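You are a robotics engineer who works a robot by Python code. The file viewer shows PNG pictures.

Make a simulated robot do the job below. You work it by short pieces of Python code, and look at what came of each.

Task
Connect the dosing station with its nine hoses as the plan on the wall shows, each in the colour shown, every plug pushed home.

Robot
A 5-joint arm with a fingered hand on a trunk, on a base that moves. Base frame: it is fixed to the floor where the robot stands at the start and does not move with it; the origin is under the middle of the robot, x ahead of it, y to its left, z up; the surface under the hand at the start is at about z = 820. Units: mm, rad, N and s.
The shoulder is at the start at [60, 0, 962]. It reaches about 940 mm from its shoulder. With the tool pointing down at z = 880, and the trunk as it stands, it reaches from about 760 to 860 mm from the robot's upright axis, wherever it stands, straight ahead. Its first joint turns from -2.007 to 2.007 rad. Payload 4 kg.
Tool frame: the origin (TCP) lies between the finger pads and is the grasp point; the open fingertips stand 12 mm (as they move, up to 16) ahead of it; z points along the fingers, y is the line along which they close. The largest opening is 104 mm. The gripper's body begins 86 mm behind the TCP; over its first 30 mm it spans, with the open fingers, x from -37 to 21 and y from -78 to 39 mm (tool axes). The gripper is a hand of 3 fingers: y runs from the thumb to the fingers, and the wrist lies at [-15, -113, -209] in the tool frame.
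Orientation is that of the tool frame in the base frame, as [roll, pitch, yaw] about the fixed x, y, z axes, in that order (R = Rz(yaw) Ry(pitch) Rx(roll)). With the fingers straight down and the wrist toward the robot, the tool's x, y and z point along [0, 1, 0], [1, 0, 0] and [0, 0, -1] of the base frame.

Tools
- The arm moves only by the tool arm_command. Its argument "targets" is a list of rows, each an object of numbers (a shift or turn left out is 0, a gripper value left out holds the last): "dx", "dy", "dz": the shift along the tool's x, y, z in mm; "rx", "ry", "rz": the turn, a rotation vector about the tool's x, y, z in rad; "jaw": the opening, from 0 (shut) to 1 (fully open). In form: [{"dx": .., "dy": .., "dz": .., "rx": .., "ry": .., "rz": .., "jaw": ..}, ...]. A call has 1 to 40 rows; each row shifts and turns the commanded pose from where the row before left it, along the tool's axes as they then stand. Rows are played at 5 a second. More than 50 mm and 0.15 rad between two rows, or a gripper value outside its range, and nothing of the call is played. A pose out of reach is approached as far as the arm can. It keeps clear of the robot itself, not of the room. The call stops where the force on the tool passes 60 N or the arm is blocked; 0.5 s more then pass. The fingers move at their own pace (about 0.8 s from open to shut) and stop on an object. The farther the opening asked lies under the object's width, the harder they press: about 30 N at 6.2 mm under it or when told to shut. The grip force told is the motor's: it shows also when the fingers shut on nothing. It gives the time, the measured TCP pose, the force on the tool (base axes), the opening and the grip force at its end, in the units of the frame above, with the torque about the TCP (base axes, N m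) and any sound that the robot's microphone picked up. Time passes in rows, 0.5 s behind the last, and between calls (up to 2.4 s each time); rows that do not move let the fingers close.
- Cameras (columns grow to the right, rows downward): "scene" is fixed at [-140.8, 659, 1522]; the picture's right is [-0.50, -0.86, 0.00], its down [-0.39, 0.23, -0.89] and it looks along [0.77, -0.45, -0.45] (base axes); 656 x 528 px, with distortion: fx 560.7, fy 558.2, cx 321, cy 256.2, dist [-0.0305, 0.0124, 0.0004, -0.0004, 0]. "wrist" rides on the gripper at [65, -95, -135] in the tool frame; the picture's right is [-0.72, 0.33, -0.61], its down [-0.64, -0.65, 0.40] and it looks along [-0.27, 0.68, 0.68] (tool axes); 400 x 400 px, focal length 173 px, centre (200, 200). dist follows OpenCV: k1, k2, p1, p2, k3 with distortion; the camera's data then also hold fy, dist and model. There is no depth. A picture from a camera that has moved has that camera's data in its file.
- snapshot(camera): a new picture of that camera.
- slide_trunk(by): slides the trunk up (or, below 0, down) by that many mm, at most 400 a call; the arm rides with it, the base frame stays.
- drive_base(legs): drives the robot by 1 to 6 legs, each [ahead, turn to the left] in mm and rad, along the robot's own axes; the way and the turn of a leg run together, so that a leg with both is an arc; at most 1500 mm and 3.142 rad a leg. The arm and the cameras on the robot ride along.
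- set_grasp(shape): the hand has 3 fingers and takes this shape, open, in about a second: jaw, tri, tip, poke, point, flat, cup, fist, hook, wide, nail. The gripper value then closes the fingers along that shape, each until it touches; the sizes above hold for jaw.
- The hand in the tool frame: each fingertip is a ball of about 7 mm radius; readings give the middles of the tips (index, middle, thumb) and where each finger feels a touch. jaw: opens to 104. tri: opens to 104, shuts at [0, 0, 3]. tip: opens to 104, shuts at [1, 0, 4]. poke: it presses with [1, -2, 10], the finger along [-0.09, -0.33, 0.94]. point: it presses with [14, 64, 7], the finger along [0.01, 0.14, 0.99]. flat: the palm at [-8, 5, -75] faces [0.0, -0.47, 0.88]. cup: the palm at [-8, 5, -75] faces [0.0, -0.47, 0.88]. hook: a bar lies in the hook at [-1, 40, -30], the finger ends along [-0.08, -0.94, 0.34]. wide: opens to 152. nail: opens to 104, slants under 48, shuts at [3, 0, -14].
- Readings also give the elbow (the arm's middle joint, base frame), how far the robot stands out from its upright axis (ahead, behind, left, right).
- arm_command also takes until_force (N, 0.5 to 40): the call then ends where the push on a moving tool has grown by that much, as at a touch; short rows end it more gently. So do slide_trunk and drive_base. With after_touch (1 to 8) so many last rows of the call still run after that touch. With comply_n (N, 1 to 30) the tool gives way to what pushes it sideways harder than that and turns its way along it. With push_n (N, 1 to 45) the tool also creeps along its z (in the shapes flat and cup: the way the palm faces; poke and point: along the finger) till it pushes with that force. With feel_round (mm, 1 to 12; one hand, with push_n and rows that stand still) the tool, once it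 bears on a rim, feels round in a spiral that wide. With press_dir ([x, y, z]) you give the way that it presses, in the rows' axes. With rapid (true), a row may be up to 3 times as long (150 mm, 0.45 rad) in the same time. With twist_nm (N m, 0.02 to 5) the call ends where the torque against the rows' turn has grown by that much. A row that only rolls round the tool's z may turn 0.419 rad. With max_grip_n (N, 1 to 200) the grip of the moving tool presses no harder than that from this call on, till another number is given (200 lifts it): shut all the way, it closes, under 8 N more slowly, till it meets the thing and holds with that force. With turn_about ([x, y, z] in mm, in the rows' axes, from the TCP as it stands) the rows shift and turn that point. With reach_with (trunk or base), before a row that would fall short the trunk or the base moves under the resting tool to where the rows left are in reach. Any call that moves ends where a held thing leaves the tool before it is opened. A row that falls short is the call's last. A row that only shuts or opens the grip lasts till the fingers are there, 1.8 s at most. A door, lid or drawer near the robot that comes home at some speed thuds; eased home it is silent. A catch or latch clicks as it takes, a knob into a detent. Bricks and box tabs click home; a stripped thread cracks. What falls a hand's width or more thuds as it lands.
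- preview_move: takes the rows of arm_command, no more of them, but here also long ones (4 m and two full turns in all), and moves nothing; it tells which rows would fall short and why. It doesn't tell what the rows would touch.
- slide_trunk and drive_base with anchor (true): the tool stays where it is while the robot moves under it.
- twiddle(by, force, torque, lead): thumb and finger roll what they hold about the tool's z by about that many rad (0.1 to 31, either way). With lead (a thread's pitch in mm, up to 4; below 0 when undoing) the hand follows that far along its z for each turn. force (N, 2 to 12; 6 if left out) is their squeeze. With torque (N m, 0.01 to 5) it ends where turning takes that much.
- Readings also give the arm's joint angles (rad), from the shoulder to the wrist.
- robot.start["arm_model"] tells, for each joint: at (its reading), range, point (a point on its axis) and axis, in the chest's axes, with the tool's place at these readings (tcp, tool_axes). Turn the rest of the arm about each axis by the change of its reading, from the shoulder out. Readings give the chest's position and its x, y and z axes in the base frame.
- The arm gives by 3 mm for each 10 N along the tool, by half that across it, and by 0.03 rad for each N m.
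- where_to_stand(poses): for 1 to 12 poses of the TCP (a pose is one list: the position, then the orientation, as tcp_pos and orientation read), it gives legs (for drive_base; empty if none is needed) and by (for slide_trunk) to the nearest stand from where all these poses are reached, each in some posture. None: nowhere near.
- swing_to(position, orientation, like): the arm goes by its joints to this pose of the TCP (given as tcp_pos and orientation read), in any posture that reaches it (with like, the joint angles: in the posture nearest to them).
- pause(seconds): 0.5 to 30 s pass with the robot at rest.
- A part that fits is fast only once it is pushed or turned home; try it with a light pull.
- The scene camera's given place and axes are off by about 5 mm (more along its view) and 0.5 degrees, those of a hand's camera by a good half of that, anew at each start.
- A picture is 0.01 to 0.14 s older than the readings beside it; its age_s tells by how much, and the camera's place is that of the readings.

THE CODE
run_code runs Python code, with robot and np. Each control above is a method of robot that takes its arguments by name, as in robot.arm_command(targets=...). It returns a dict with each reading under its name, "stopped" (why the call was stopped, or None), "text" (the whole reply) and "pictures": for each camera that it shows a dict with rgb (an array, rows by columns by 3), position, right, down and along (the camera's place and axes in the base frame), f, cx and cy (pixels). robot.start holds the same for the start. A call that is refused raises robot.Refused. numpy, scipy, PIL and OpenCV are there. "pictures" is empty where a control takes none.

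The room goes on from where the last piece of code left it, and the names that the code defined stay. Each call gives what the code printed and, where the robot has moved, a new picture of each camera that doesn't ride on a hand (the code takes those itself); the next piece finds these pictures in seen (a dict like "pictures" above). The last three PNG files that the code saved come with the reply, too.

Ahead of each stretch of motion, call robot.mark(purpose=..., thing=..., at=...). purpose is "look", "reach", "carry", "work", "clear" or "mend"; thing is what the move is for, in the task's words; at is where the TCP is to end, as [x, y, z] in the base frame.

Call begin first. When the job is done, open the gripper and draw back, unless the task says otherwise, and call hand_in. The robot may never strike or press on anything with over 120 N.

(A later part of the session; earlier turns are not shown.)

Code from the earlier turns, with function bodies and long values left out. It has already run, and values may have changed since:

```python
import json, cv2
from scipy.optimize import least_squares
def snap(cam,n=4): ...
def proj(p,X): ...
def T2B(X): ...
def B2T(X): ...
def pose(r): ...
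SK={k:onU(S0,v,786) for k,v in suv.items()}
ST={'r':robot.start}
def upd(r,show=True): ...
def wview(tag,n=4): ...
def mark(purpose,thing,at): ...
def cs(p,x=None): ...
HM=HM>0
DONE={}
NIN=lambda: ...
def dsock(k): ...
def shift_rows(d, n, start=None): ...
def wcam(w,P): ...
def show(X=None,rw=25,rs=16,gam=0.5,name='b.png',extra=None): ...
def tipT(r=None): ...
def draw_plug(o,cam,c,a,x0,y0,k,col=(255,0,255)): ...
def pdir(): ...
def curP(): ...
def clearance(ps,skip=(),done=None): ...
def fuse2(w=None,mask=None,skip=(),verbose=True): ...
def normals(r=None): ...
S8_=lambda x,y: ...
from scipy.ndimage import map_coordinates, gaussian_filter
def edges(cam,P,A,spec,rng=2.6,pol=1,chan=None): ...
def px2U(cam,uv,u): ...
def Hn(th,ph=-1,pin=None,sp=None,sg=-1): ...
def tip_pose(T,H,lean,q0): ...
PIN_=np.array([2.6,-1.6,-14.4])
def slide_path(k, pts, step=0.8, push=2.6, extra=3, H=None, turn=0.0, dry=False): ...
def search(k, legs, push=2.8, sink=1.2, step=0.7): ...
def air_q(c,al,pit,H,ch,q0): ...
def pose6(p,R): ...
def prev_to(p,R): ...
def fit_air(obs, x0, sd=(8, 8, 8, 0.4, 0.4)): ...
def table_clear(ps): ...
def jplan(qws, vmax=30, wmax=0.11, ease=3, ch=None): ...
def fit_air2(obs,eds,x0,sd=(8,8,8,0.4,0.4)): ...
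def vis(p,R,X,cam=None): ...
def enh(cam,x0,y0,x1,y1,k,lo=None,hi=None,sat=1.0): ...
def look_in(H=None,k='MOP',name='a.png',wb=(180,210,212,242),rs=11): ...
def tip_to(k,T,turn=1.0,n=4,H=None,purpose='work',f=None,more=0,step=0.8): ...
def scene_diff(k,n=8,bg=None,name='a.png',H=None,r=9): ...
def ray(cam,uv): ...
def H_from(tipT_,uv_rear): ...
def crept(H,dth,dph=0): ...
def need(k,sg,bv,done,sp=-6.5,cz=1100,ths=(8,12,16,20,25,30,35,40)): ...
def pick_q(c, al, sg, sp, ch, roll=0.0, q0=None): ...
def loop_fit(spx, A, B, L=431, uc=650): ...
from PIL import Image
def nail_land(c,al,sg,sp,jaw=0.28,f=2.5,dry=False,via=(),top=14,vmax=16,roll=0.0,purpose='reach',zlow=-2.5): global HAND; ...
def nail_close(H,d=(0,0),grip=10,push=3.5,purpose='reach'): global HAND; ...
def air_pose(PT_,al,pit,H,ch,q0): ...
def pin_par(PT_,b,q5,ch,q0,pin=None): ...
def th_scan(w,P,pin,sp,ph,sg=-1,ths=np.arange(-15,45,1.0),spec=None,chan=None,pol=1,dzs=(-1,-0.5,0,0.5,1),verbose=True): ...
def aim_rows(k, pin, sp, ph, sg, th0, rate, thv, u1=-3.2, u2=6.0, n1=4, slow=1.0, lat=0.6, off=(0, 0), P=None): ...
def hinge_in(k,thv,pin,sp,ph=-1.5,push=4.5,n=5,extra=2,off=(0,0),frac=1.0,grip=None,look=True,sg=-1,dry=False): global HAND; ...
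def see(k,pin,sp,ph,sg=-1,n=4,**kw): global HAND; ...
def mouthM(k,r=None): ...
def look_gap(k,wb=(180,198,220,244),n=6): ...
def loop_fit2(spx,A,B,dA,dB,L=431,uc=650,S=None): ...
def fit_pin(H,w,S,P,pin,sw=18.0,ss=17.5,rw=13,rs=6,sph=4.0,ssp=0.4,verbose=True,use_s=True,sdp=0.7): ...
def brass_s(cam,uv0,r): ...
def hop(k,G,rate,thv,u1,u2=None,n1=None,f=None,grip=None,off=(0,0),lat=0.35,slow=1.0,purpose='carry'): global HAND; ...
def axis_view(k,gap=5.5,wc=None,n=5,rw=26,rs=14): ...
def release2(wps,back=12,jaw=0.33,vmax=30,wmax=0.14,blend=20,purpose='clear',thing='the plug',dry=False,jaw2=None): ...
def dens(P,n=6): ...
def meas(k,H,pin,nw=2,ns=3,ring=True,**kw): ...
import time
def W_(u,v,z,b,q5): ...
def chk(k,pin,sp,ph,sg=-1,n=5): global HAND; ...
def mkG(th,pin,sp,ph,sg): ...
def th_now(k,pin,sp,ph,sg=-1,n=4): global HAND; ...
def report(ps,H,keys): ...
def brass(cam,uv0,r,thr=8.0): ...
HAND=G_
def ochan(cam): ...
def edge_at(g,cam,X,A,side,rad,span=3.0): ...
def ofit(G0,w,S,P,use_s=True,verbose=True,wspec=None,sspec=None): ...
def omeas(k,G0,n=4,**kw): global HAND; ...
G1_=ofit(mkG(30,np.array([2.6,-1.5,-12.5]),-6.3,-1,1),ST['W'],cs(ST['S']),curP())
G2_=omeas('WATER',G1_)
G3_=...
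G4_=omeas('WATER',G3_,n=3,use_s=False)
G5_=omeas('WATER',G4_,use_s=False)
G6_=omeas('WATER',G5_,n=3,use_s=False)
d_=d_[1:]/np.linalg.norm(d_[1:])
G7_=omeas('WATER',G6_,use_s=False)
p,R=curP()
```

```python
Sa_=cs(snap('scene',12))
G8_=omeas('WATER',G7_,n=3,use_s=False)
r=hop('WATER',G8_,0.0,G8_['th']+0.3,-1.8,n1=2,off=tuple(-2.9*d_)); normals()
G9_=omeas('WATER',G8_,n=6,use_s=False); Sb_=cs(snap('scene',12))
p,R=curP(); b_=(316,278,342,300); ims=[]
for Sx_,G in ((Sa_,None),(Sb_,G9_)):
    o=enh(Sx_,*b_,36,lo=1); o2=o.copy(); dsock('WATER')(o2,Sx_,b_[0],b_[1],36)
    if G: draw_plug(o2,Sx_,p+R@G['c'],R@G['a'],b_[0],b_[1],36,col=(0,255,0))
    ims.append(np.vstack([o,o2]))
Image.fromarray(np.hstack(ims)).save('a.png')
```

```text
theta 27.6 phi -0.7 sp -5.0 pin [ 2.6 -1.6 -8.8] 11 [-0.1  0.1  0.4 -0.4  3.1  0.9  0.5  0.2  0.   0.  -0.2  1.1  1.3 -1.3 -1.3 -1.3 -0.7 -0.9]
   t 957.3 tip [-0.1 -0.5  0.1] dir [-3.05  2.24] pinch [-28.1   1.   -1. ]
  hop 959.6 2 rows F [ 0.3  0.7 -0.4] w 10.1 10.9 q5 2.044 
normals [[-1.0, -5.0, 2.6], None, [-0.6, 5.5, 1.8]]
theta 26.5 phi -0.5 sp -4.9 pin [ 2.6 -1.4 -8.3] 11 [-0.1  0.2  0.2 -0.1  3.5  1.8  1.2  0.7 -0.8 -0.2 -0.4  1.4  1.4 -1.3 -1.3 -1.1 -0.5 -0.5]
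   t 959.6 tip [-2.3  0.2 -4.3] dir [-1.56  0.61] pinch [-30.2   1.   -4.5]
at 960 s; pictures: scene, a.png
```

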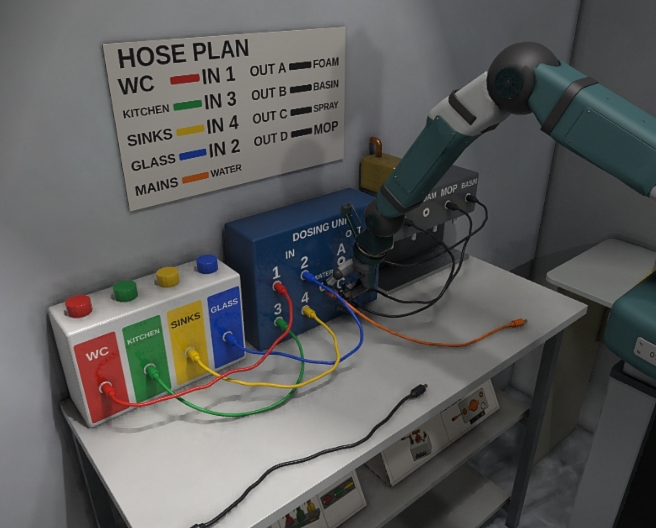

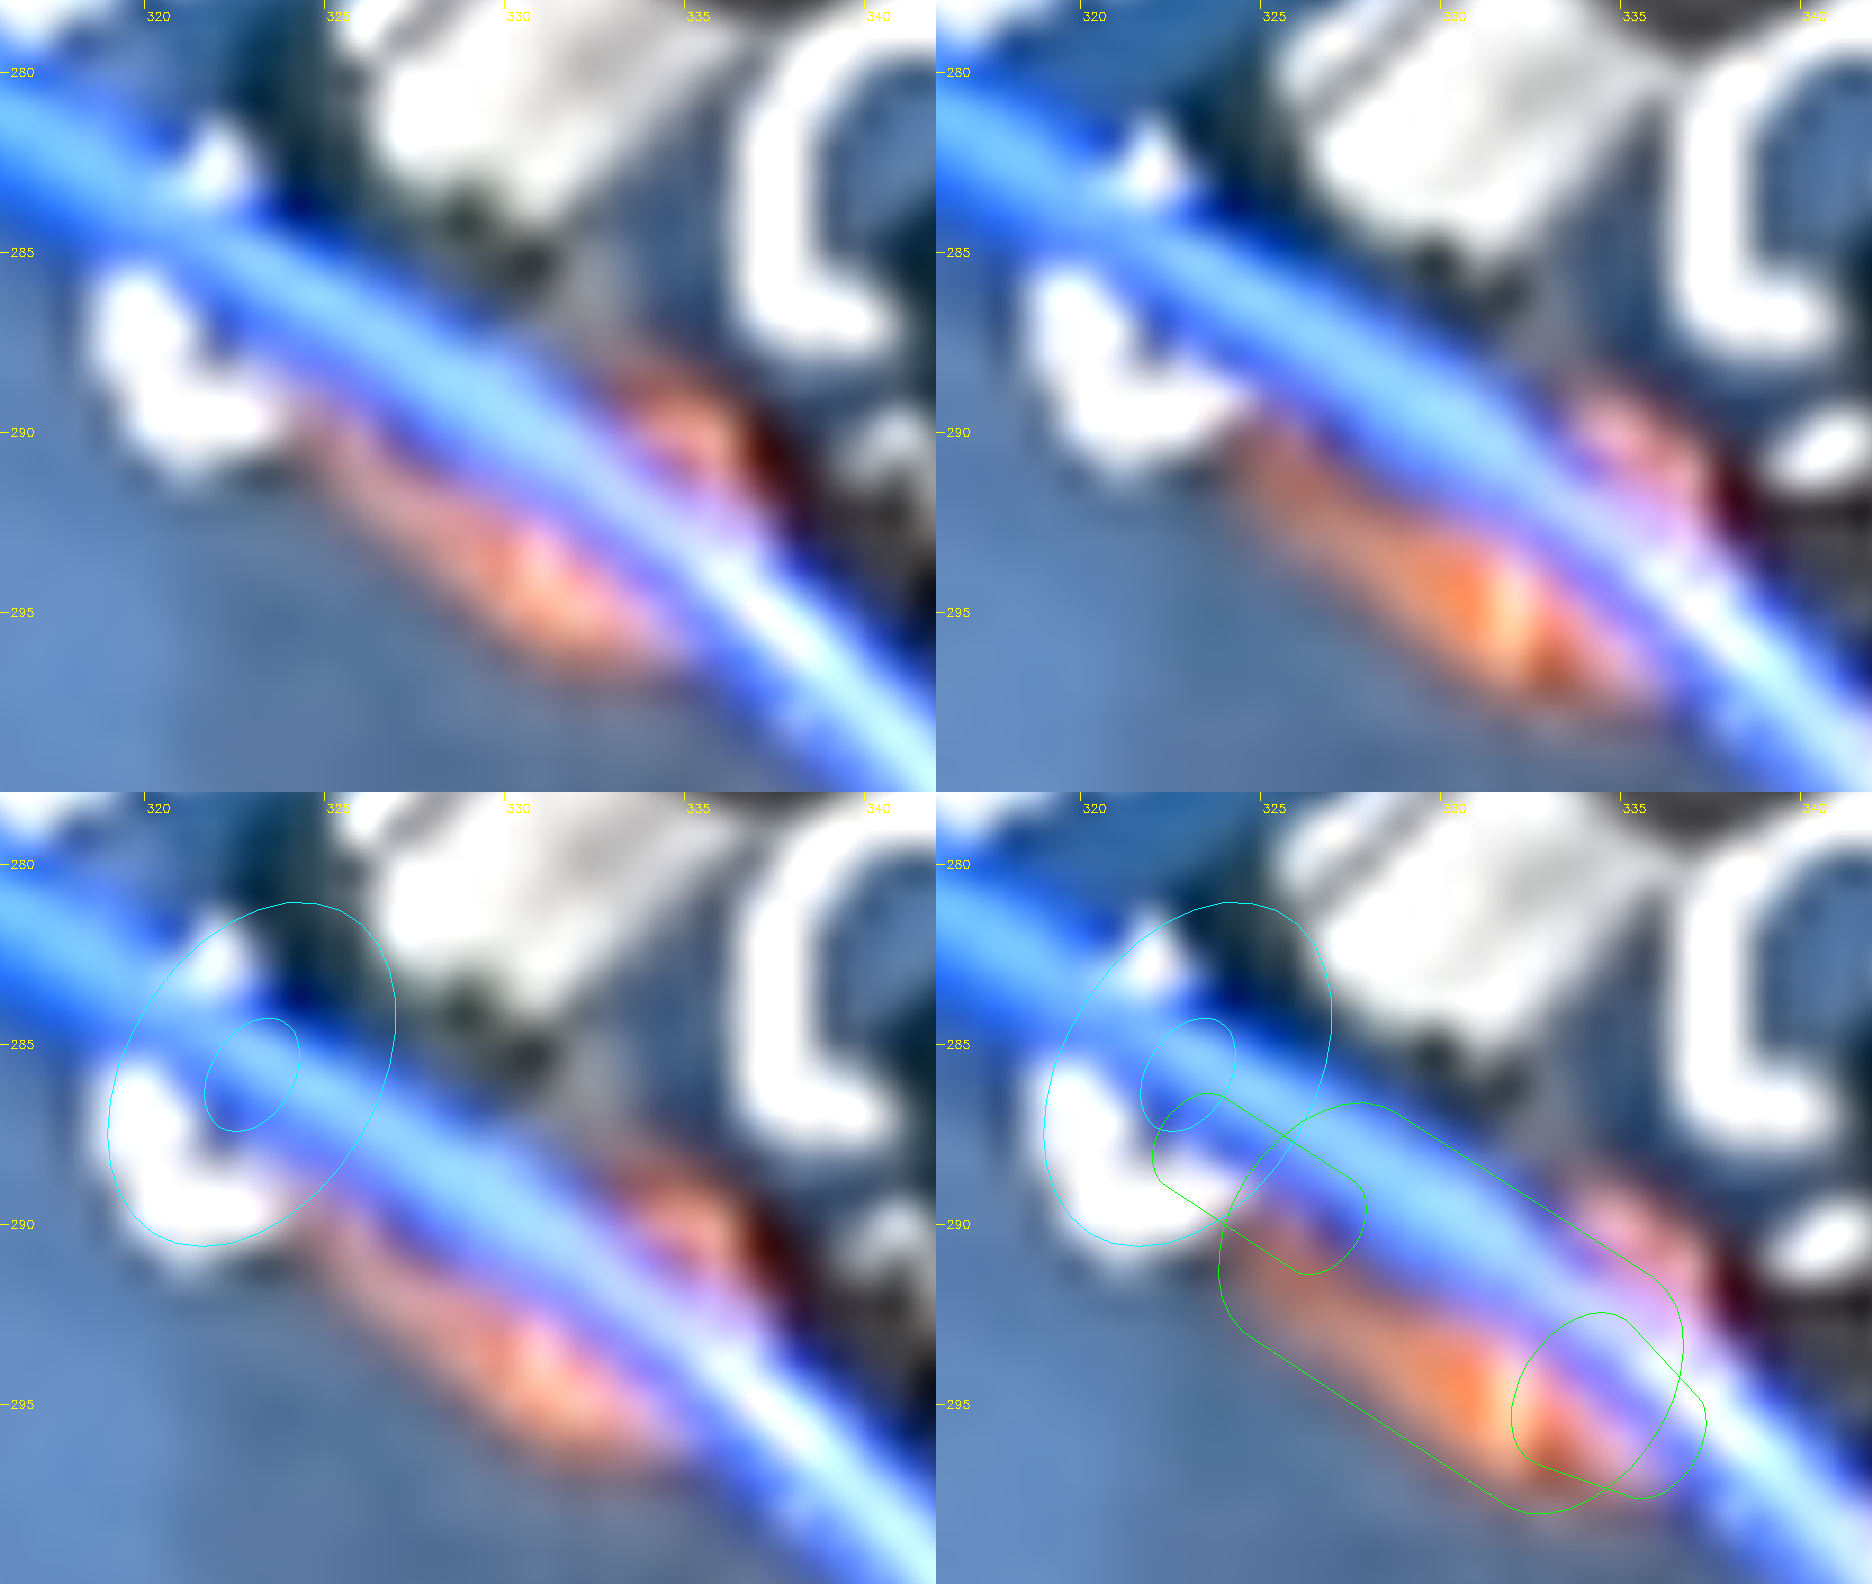

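```python
Ga_=omeas('WATER',G9_,n=3,use_s=False)
r=hop('WATER',Ga_,0.0,Ga_['th']+0.5,-1.5,u2=8,n1=1,f=3.5,off=(0.4,-3.7)); normals()
Gc_=omeas('WATER',Ga_,use_s=False); print(mouthM('WATER'),clearance([curP()]))
p,R=curP(); show(p+R@(HAND['c']+10*HAND['a']),rw=30,rs=18,gam=0.5,extra=dsock('WATER'))
```

```text
theta 26.4 phi -0.6 sp -4.8 pin [ 2.6 -1.4 -8.3] 11 [-0.   0.1  0.2 -0.1  3.4  1.8  1.1  0.7 -0.7 -0.2 -0.5  1.3  1.5 -1.4 -1.2 -1.  -0.5 -0.3]
   t 959.6 tip [-2.4  0.2 -4.1] dir [-1.6   0.77] pinch [-30.2   1.   -4.5]
  hop 961.8 10 rows F [-0.6  0.4  1.2] w 10.1 20.2 q5 2.023 stopped in row 8: the force on
normals [[-1.4, -4.5, 1.4], None, [0.6, 4.7, 3.8]]
theta 28.4 phi -0.3 sp -4.5 pin [ 2.6 -1.5 -8.1] 11 [ 0.1  0.3  0.5 -0.3  3.6  1.3  0.9  0.6 -0.7 -0.2 -0.5  0.9  1.3 -0.9 -1.1 -1.1 -0.4 -2.1]
   t 961.8 tip [ 3.8  0.9 -4. ] dir [ 0.5  -1.08] pinch [-23.7   0.7  -3.5]
[-2. 15.  4.] {'dos': (13.3, 16), 'plug 2': (16.3, 9), 'plug C': (15.0, 4)}
at 962 s; pictures: scene, b.png
```

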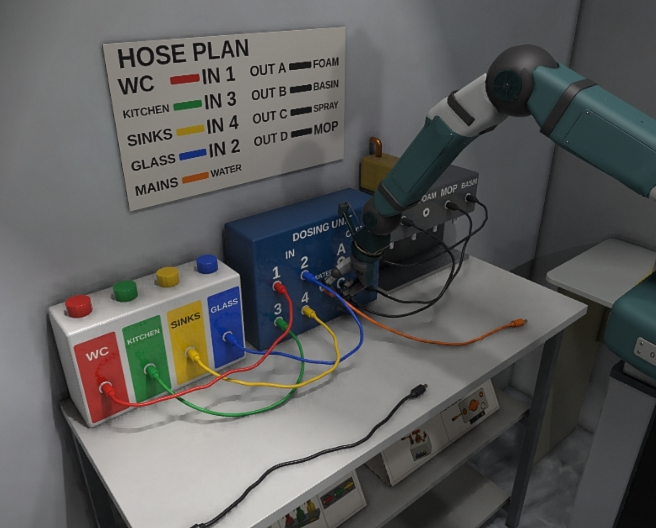

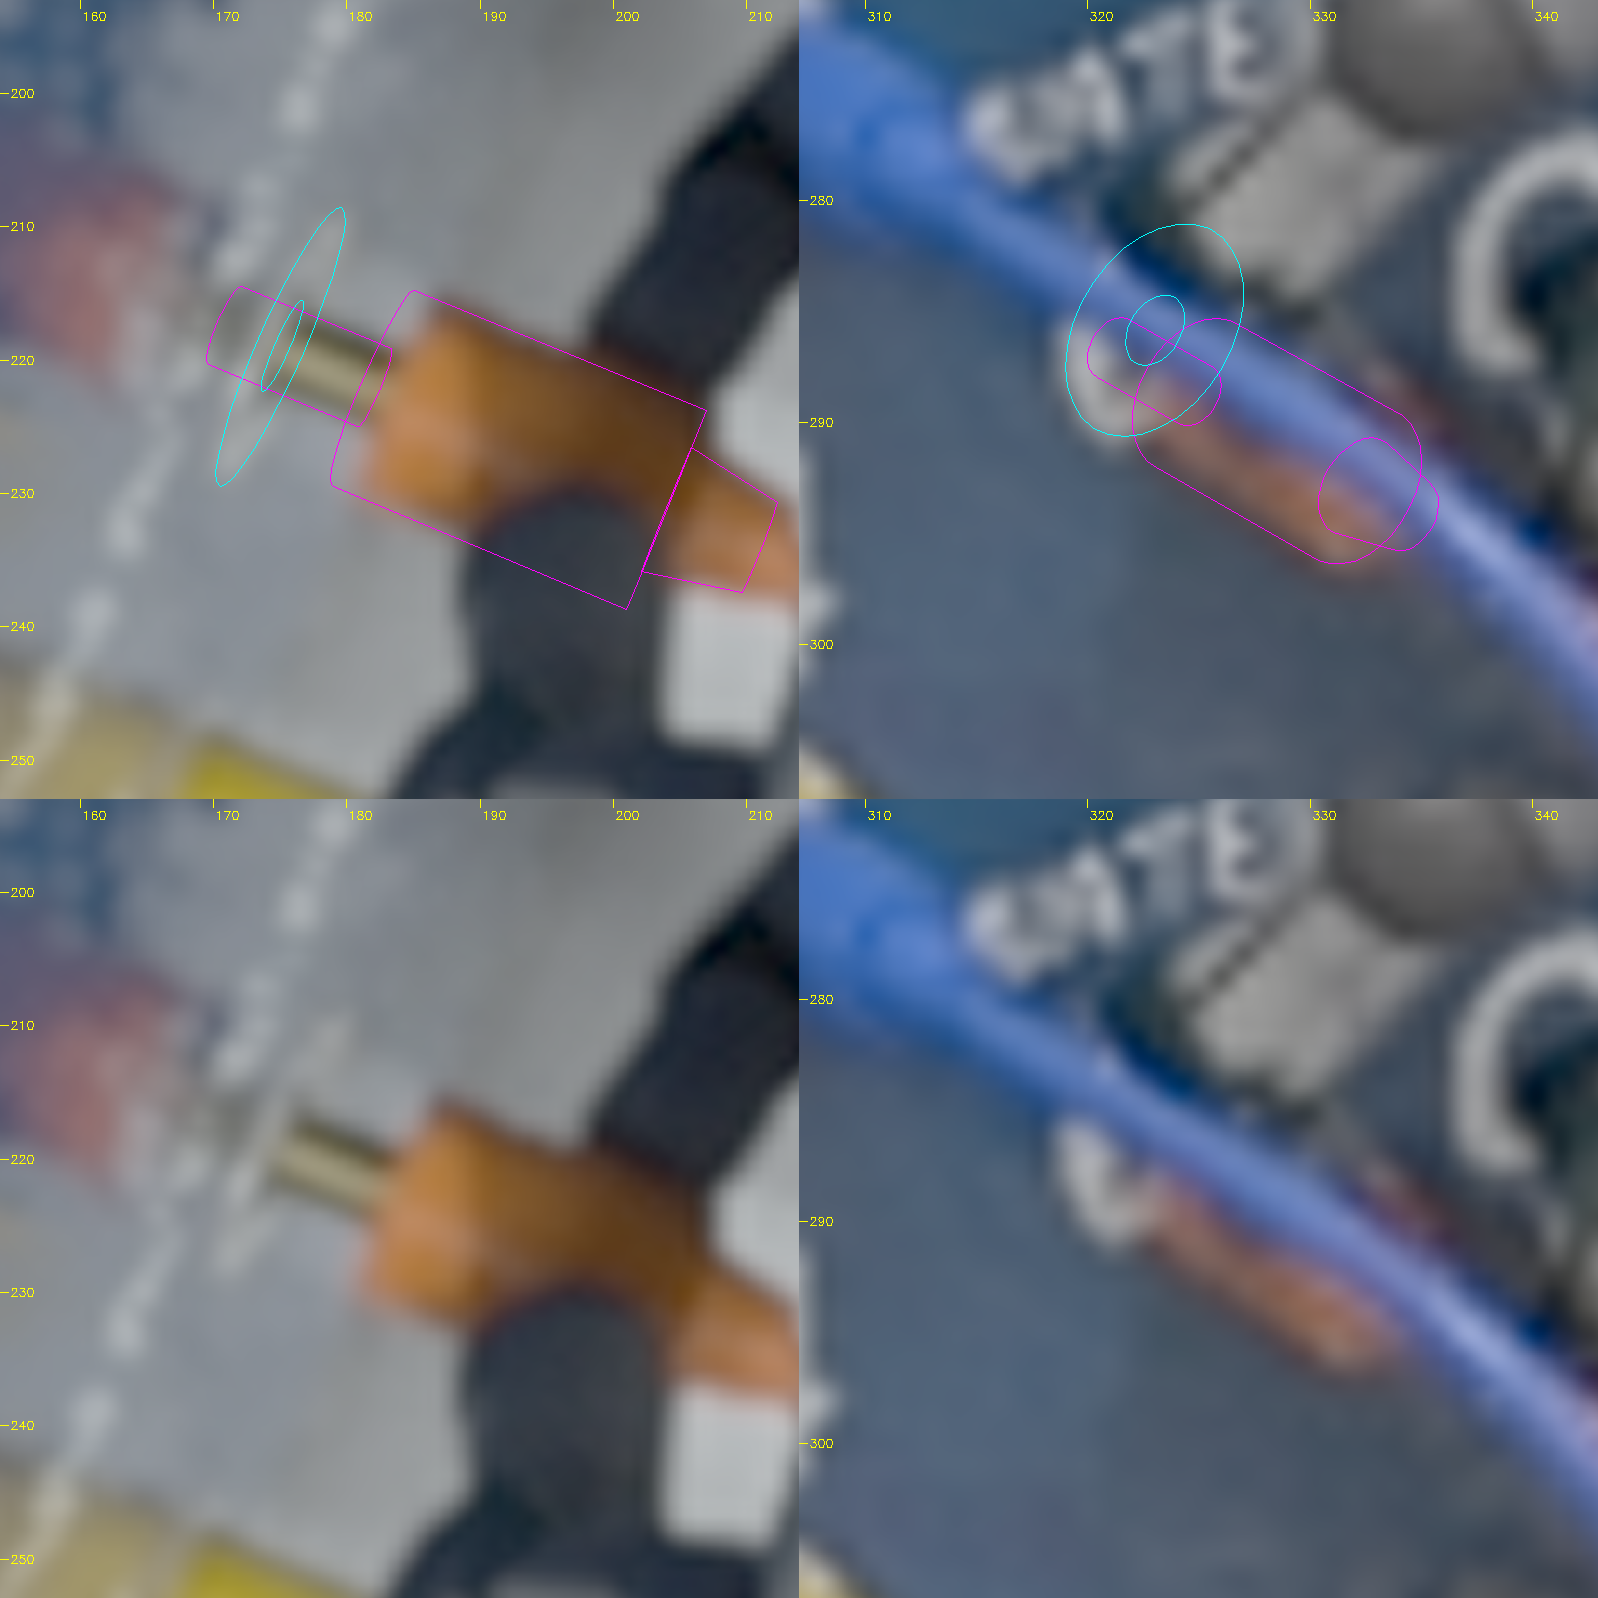

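```python
r=hinge_in('WATER',32,Gc_['pin'],-4.5,ph=-0.5,push=5,n=3,extra=3,off=(0.4,-2.3),frac=1.0,look=False,sg=1,grip=16)
Gd_=omeas('WATER',mkG(32,Gc_['pin'],-4.5,-0.5,1),use_s=False); print(clearance([curP()]))
axis_view('WATER',gap=6.0)
```

```text
pinch [-23.7    0.67  -3.47] shift [ 0.   -0.27  1.17]
[1.45 1.   1.58 0.13 2.09] 0.031 {'dos': (14.4, 8), 'plug 2': (15.3, 9), 'plug C': (12.7, 4)}
t 963.2 stop None tcpT [749.54   7.92 911.6 ] F_T [-1.68  0.26 -2.1 ] Tq [ 0.03 -0.01  0.02] w 9.4 gf 16.3 tips [[2.5, 11.3, -14.1], [-8.5, -2.0, -59.4], [2.2, -14.2, -14.8]] q [1.46 1.   1.57 0.13 2.09] base [ 104.52 -161.49] 91.1 cz 1238.1 {'mean force': [-3.34, -0.2, -1.31], 'touch': [[1.6, 7.0, -11.7], None, [3.5, -8.8, -11.5]], "joints allow a turn about the tool's z of": [0.0, 0.0]}
normals [[-0.9, -4.3, 2.4], None, [1.3, 5.4, 3.3]]
HEARD None
theta 34.6 phi -0.1 sp -4.2 pin [ 2.6 -1.5 -7.4] 11 [ 0.1  0.4  0.5 -0.4  4.1  1.1  0.9  0.7 -0.2 -0.2 -0.9  1.1  1.1 -0.9 -1.5 -1.3 -0.6 -2.5]
   t 963.2 tip [ 6.3  1.3 -4.4] dir [ 1.18 -2.14] pinch [-20.9   0.8  -3.3]
{'dos': (15.6, 8), 'plug 2': (16.8, 9), 'plug C': (13.3, 4)}
M [ 20. -38.  24.]
at 963 s; pictures: scene, b.png
```

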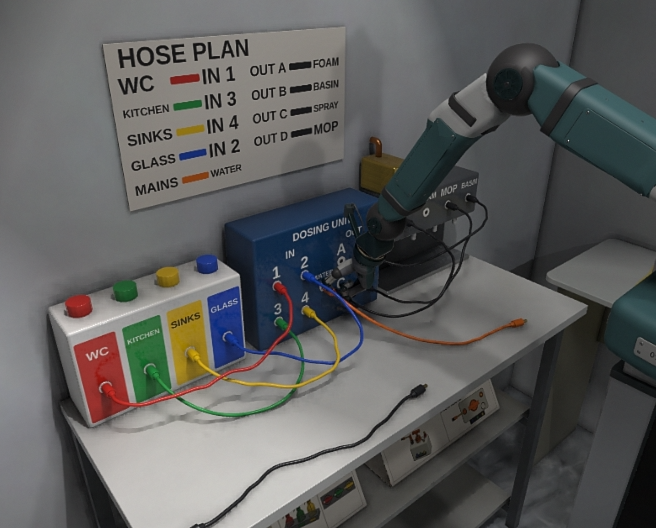

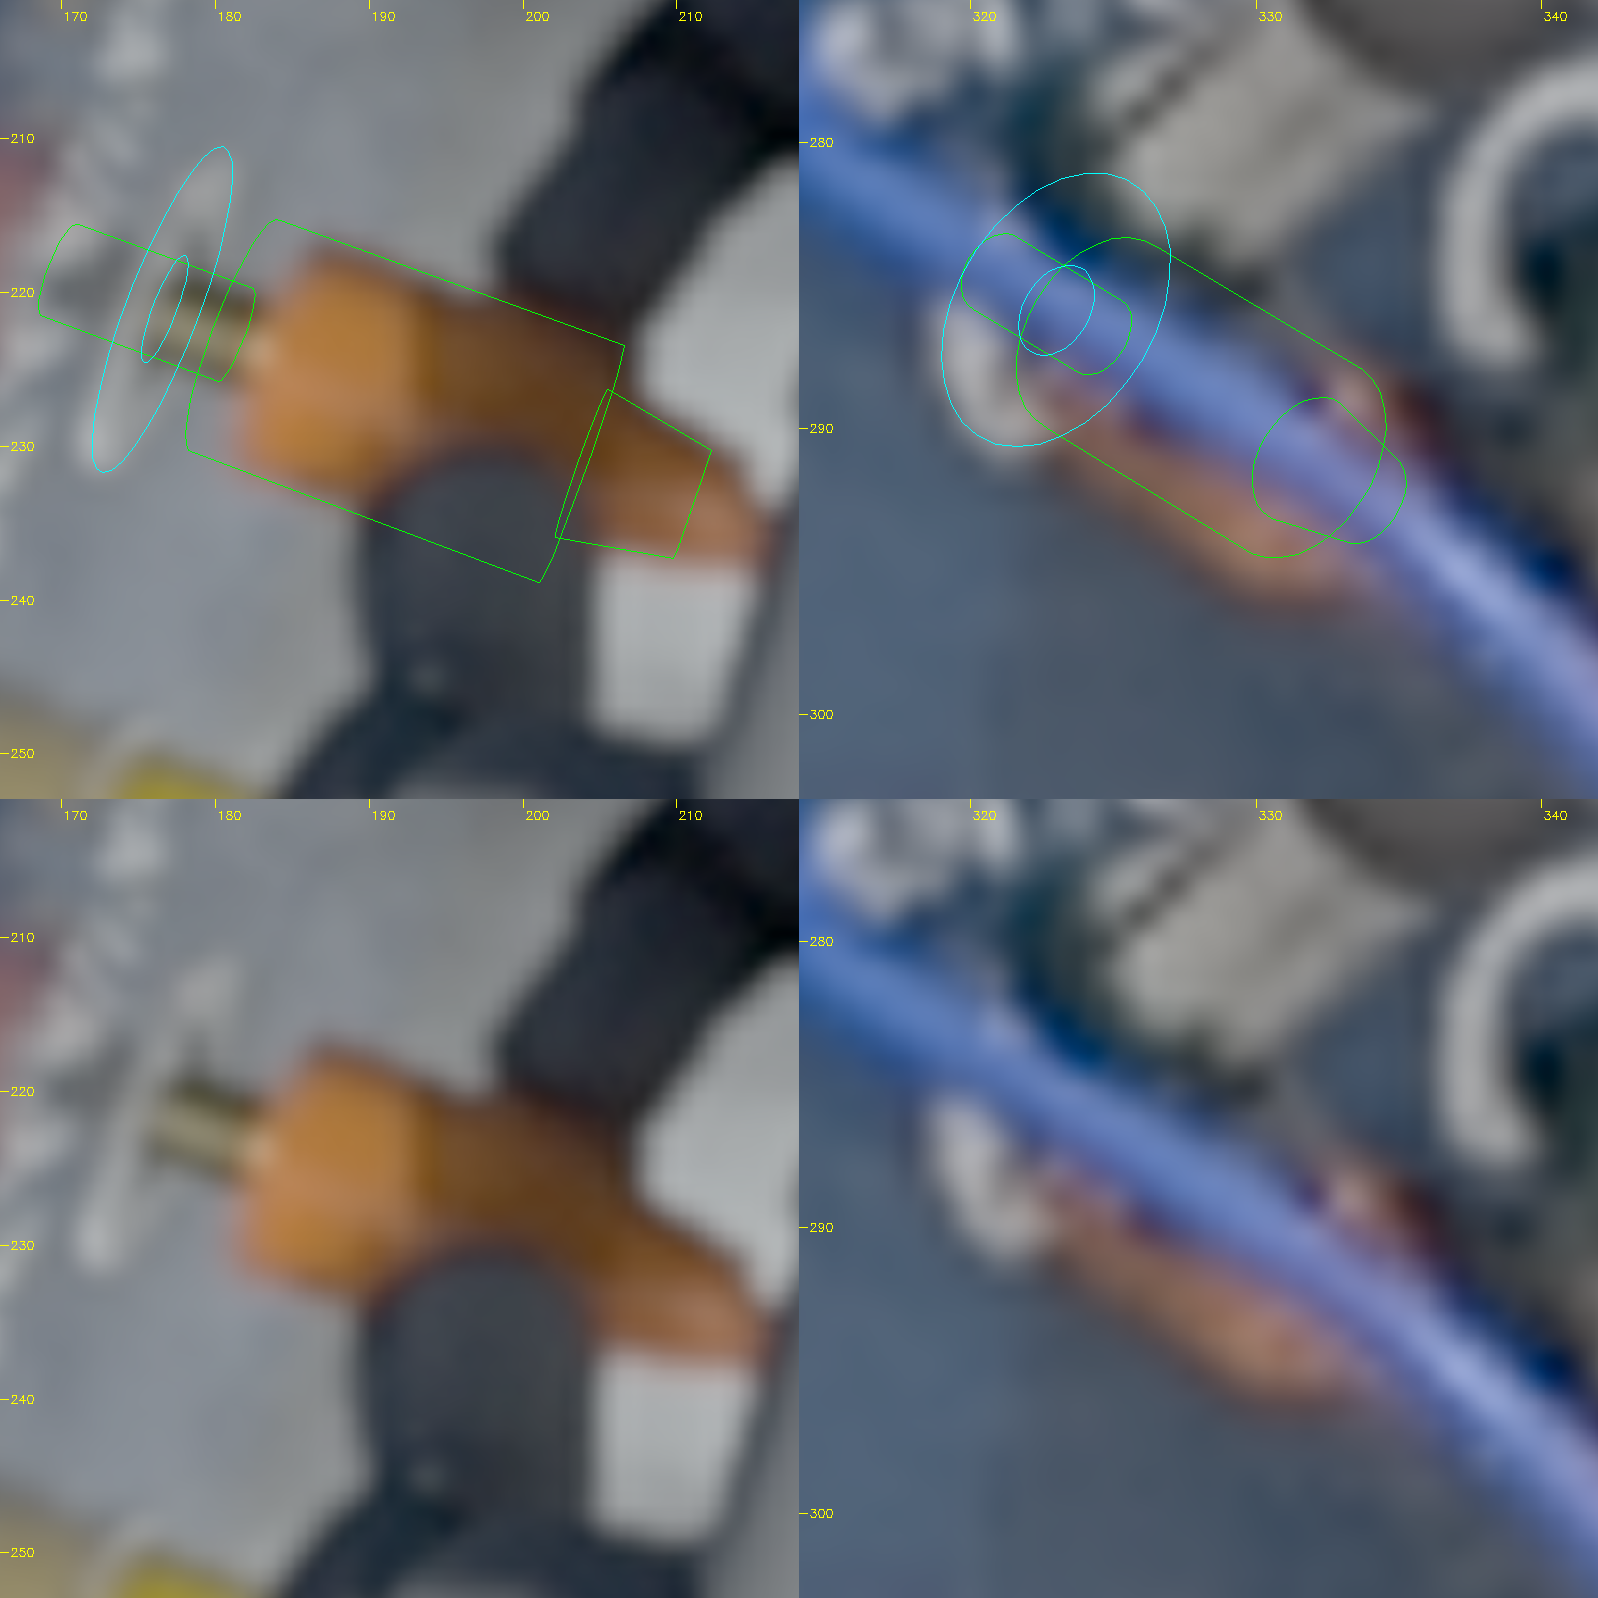

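```python
p,R=curP(); print('nominal pinch',B2T(p+R@PIN_)-SK['WATER'])
mv_=T2B([-0.3,3.3,-3.0])
rows_=[dict(jaw=0.22)]+shift_rows(mv_,2)+[dict(jaw=0.0)]+[{}]
mark('mend','grip the orange plug deeper in WATER',pose(ST['r'])[0]+mv_)
r=upd(robot.arm_command(targets=rows_,max_grip_n=14)); normals()
Ge_=omeas('WATER',mkG(33,np.array([2.6,-1.5,-13.0]),-6.5,-0.5,1),use_s=False); print(clearance([curP()]))
p,R=curP(); print('nominal pinch',B2T(p+R@PIN_)-SK['WATER'])
axis_view('WATER',gap=6.0)
```

```text
nominal pinch [-24.89  -3.22   0.69]
t 966.1 stop None tcpT [748.47  11.53 908.5 ] F_T [-0.62 -0.11  0.1 ] Tq [ 0.03  0.01 -0.01] w 11.3 gf 13.7 tips [[4.8, 11.5, -14.3], [-8.8, -3.1, -54.1], [2.7, -14.2, -16.2]] q [1.45 1.01 1.56 0.13 2.09] base [ 104.52 -161.49] 91.1 cz 1238.1 {'mean force': [-0.16, -0.45, -0.02], 'touch': [[3.4, 8.8, -13.0], None, [4.8, -9.4, -13.1]], "joints allow a turn about the tool's z of": [0.0, 0.0]}
normals [[-1.4, -2.7, 1.3], None, [2.1, 4.8, 3.1]]
theta 33.1 phi 0.1 sp -6.2 pin [  2.6  -1.4 -12. ] 11 [ 0.   0.4  0.5 -0.2  1.   0.9  0.7  0.7 -0.2 -0.2 -0.5  2.   1.7 -0.9 -1.8 -1.8 -0.5 -2.9]
   t 966.1 tip [ 6.1  1.  -4.3] dir [ 0.1 -1.2] pinch [-23.1   0.9  -3.6]
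{'dos': (15.4, 8), 'plug 2': (15.5, 9), 'plug C': (10.4, 4)}
nominal pinch [-24.34  -0.35  -2.08]
M [31. 15. -2.]
at 966 s; pictures: scene, b.png
```

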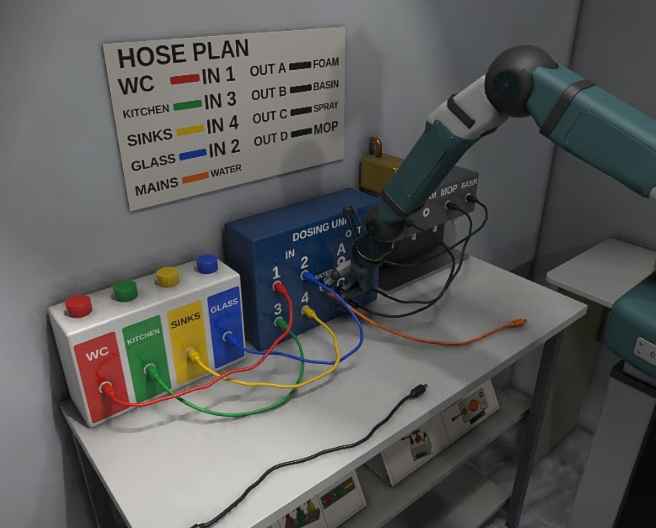

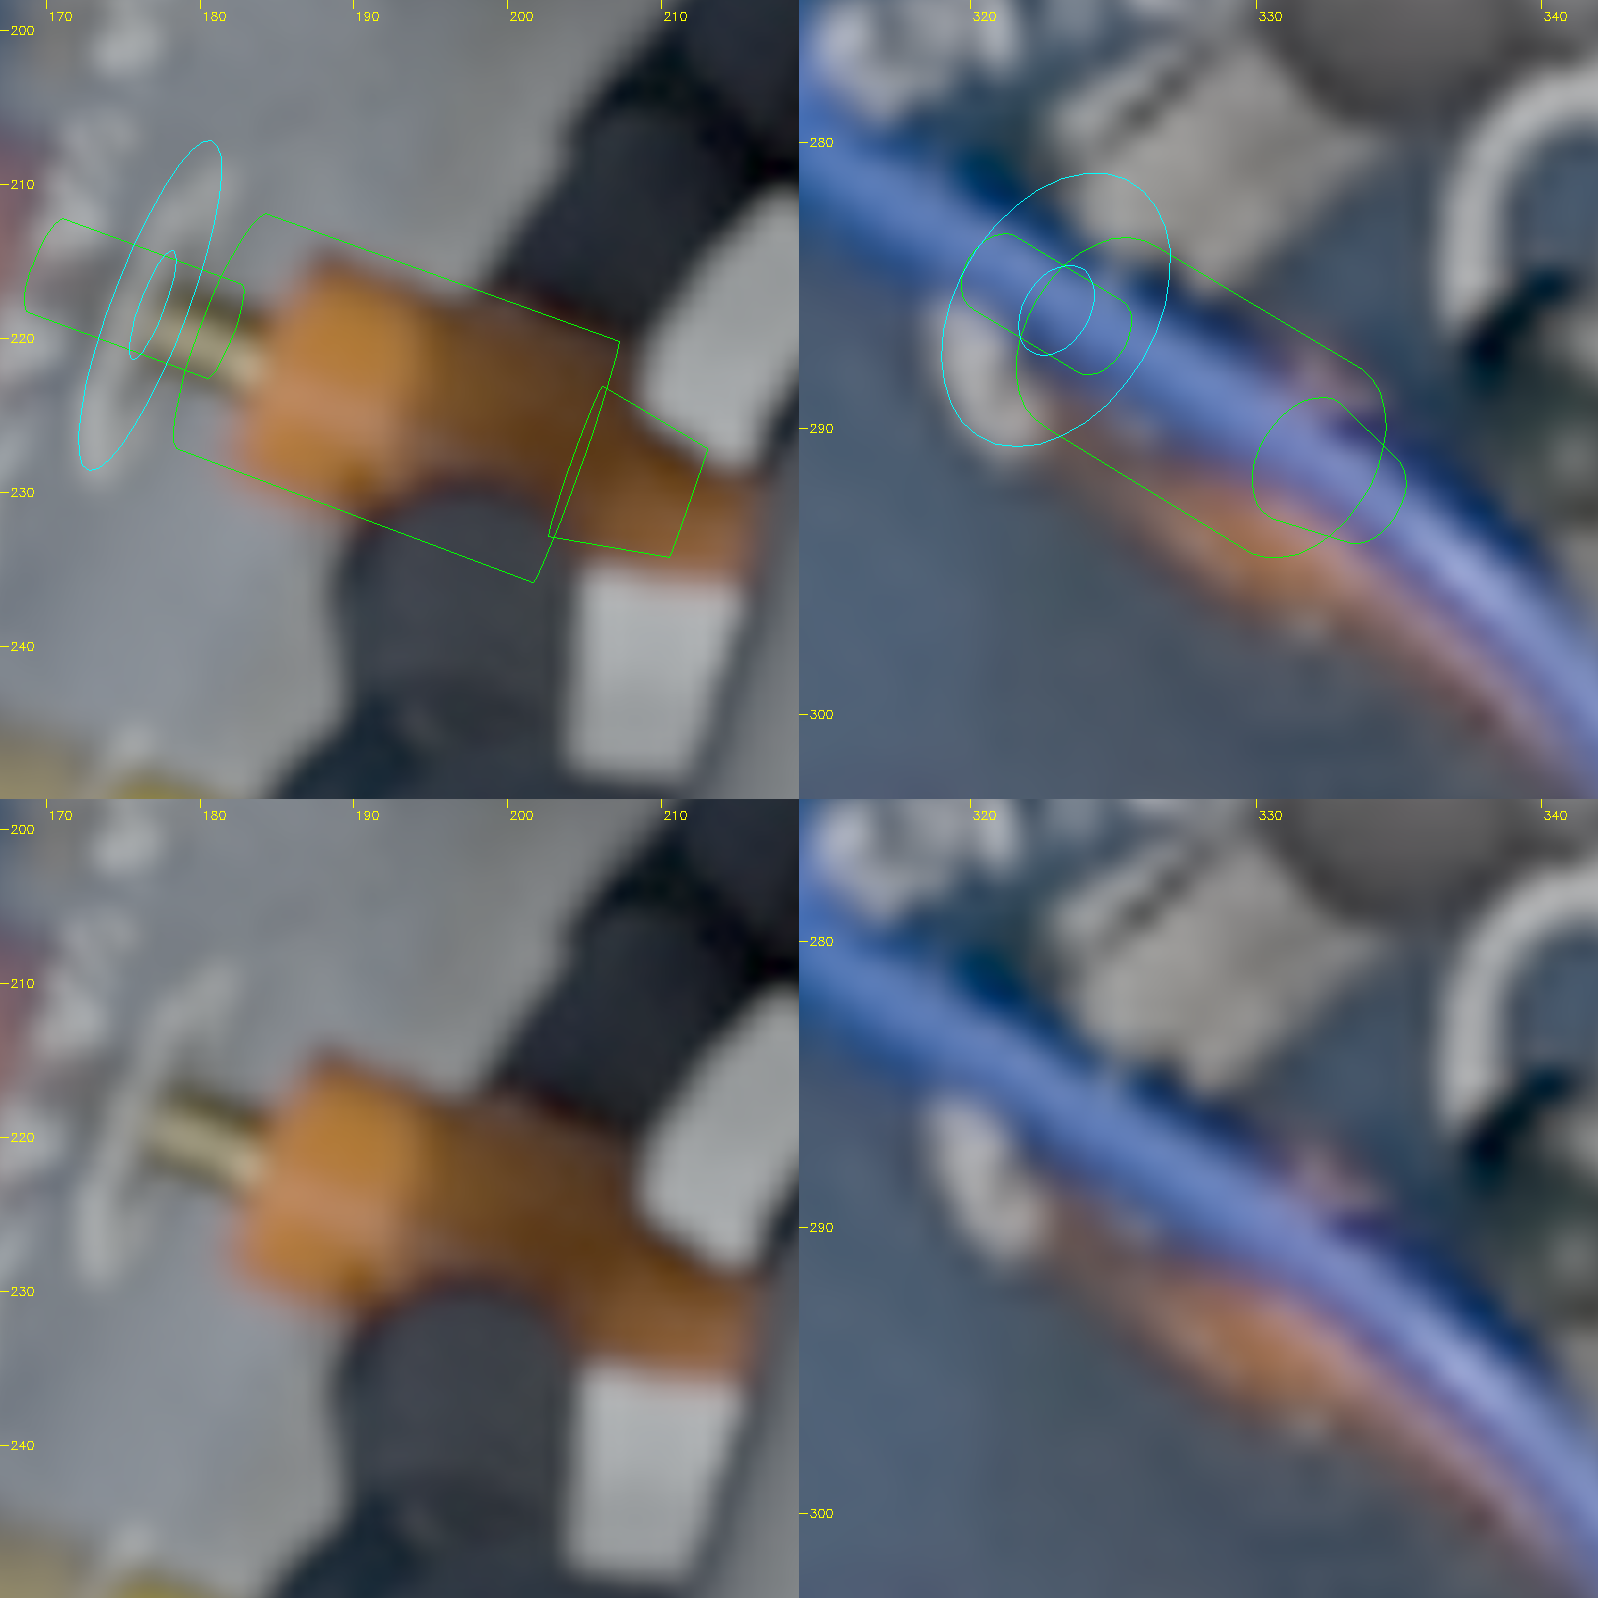

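```python
mark('work','push the plug into WATER',pose(ST['r'])[0]+T2B([2,0,2]))
r=upd(robot.arm_command(targets=shift_rows(T2B([0,-0.3,2.2]),3)+[{}]*2,push_n=6,press_dir=pdir())); normals()
Gf_=omeas('WATER',Ge_,use_s=False); p,R=curP(); print('nominal pinch',B2T(p+R@PIN_)-SK['WATER'])
axis_view('WATER',gap=6.0)
```

```text
t 967.6 stop None tcpT [749.71  10.33 910.2 ] F_T [-4.43 -1.14 -1.8 ] Tq [ 0.04 -0.02 -0.02] w 10.7 gf 13.2 tips [[2.9, 12.5, -13.8], [-8.6, -2.3, -58.6], [2.7, -14.2, -16.2]] q [1.45 1.01 1.55 0.14 2.09] base [ 104.52 -161.49] 91.1 cz 1238.1 {'mean force': [-3.74, -1.29, -1.34], 'touch': [[2.7, 7.7, -12.9], None, [4.3, -9.3, -13.2]], "joints allow a turn about the tool's z of": [0.0, 0.0]}
normals [[-0.2, -4.8, 0.9], None, [1.6, 4.9, 3.0]]
theta 33.9 phi 0.4 sp -5.9 pin [  2.6  -1.4 -12. ] 11 [ 0.   0.6  0.5 -0.1  1.   1.1  1.3  0.9 -0.2 -0.2 -1.1  1.3  1.1 -0.7 -1.6 -1.6 -0.6 -3.4]
   t 967.6 tip [ 7.1  1.2 -2.5] dir [ 0.42 -2.12] pinch [-21.8   1.   -1.5]
nominal pinch [-23.03  -0.29   0.13]
M [ 9. -1. 41.]
at 968 s; pictures: scene, b.png
```

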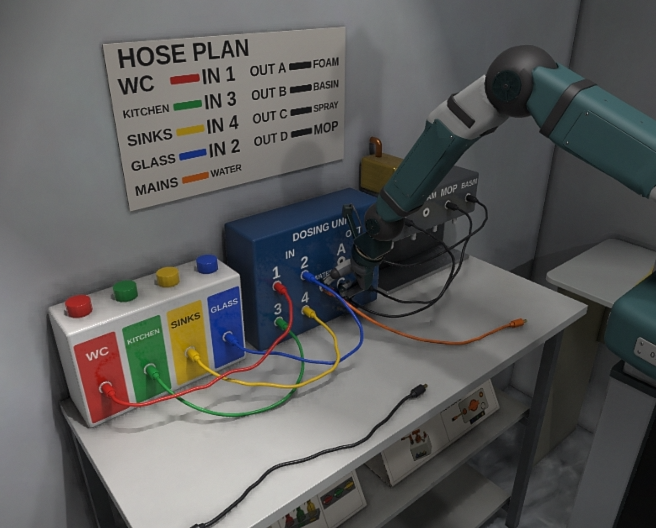

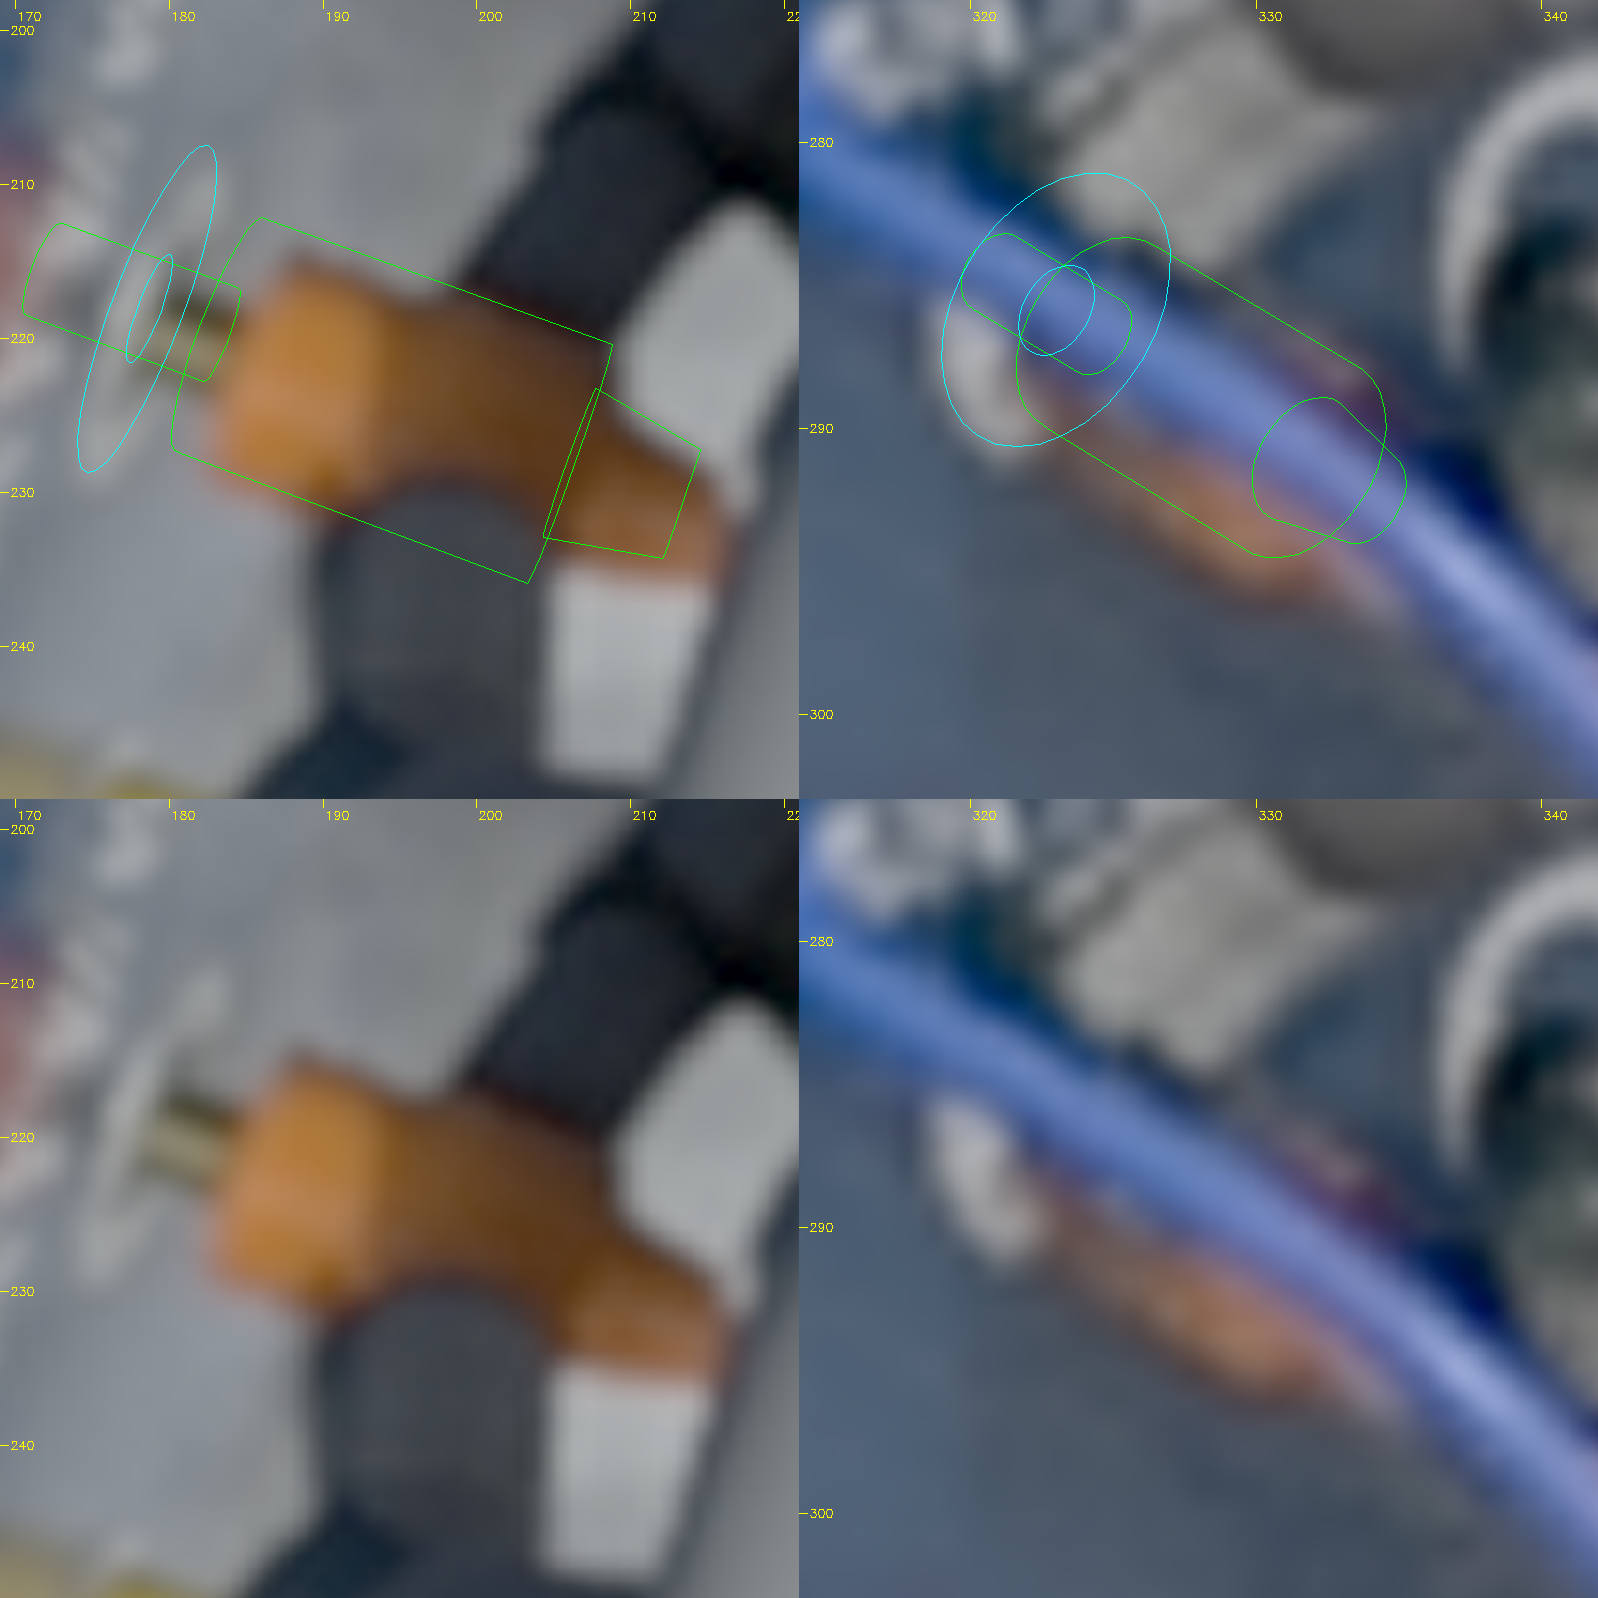

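```python
print(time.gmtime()[3:5],ST['r']['t'])
mark('work','push the plug home in WATER',pose(ST['r'])[0]+NIN()*7)
rows_=[dict(jaw=0.0)]+shift_rows(T2B([0,0,0.8]),2)+[{}]*7
r=upd(robot.arm_command(targets=rows_,push_n=28,press_dir=pdir(),max_grip_n=24)); print('HEARD',r.get('heard'))
normals(); axis_view('WATER',gap=0.6); p,R=curP(); print('nominal pinch',B2T(p+R@PIN_)-SK['WATER'],clearance([curP()]))
```

```text
(14, 22) 967.6
t 969.8 stop None tcpT [762.38  10.49 909.9 ] F_T [-25.64   3.67   2.  ] Tq [ 0.01 -0.11 -0.25] w 10.8 gf 24.1 tips [[3.4, 11.7, -13.2], [-9.1, -1.4, -58.9], [-2.0, -12.4, -16.1]] q [1.46 1.04 1.48 0.19 2.09] base [ 104.54 -161.39] 91.1 cz 1239.0 {'mean force': [-20.6, -1.13, 0.81], 'touch': [[2.4, 7.9, -9.7], None, [-0.5, -8.6, -12.7]], "joints allow a turn about the tool's z of": [0.0, 0.0], 'heard': 'snap'}
HEARD snap
normals [[-1.0, -3.8, 3.5], None, [1.5, 3.8, 3.4]]
M [ 64. 150. -72.]
nominal pinch [-10.14  -0.84   0.86] {'dos': (1.1, 8), 'plug 2': (14.3, 9), 'plug C': (10.5, 4)}
at 970 s; pictures: scene, b.png
```

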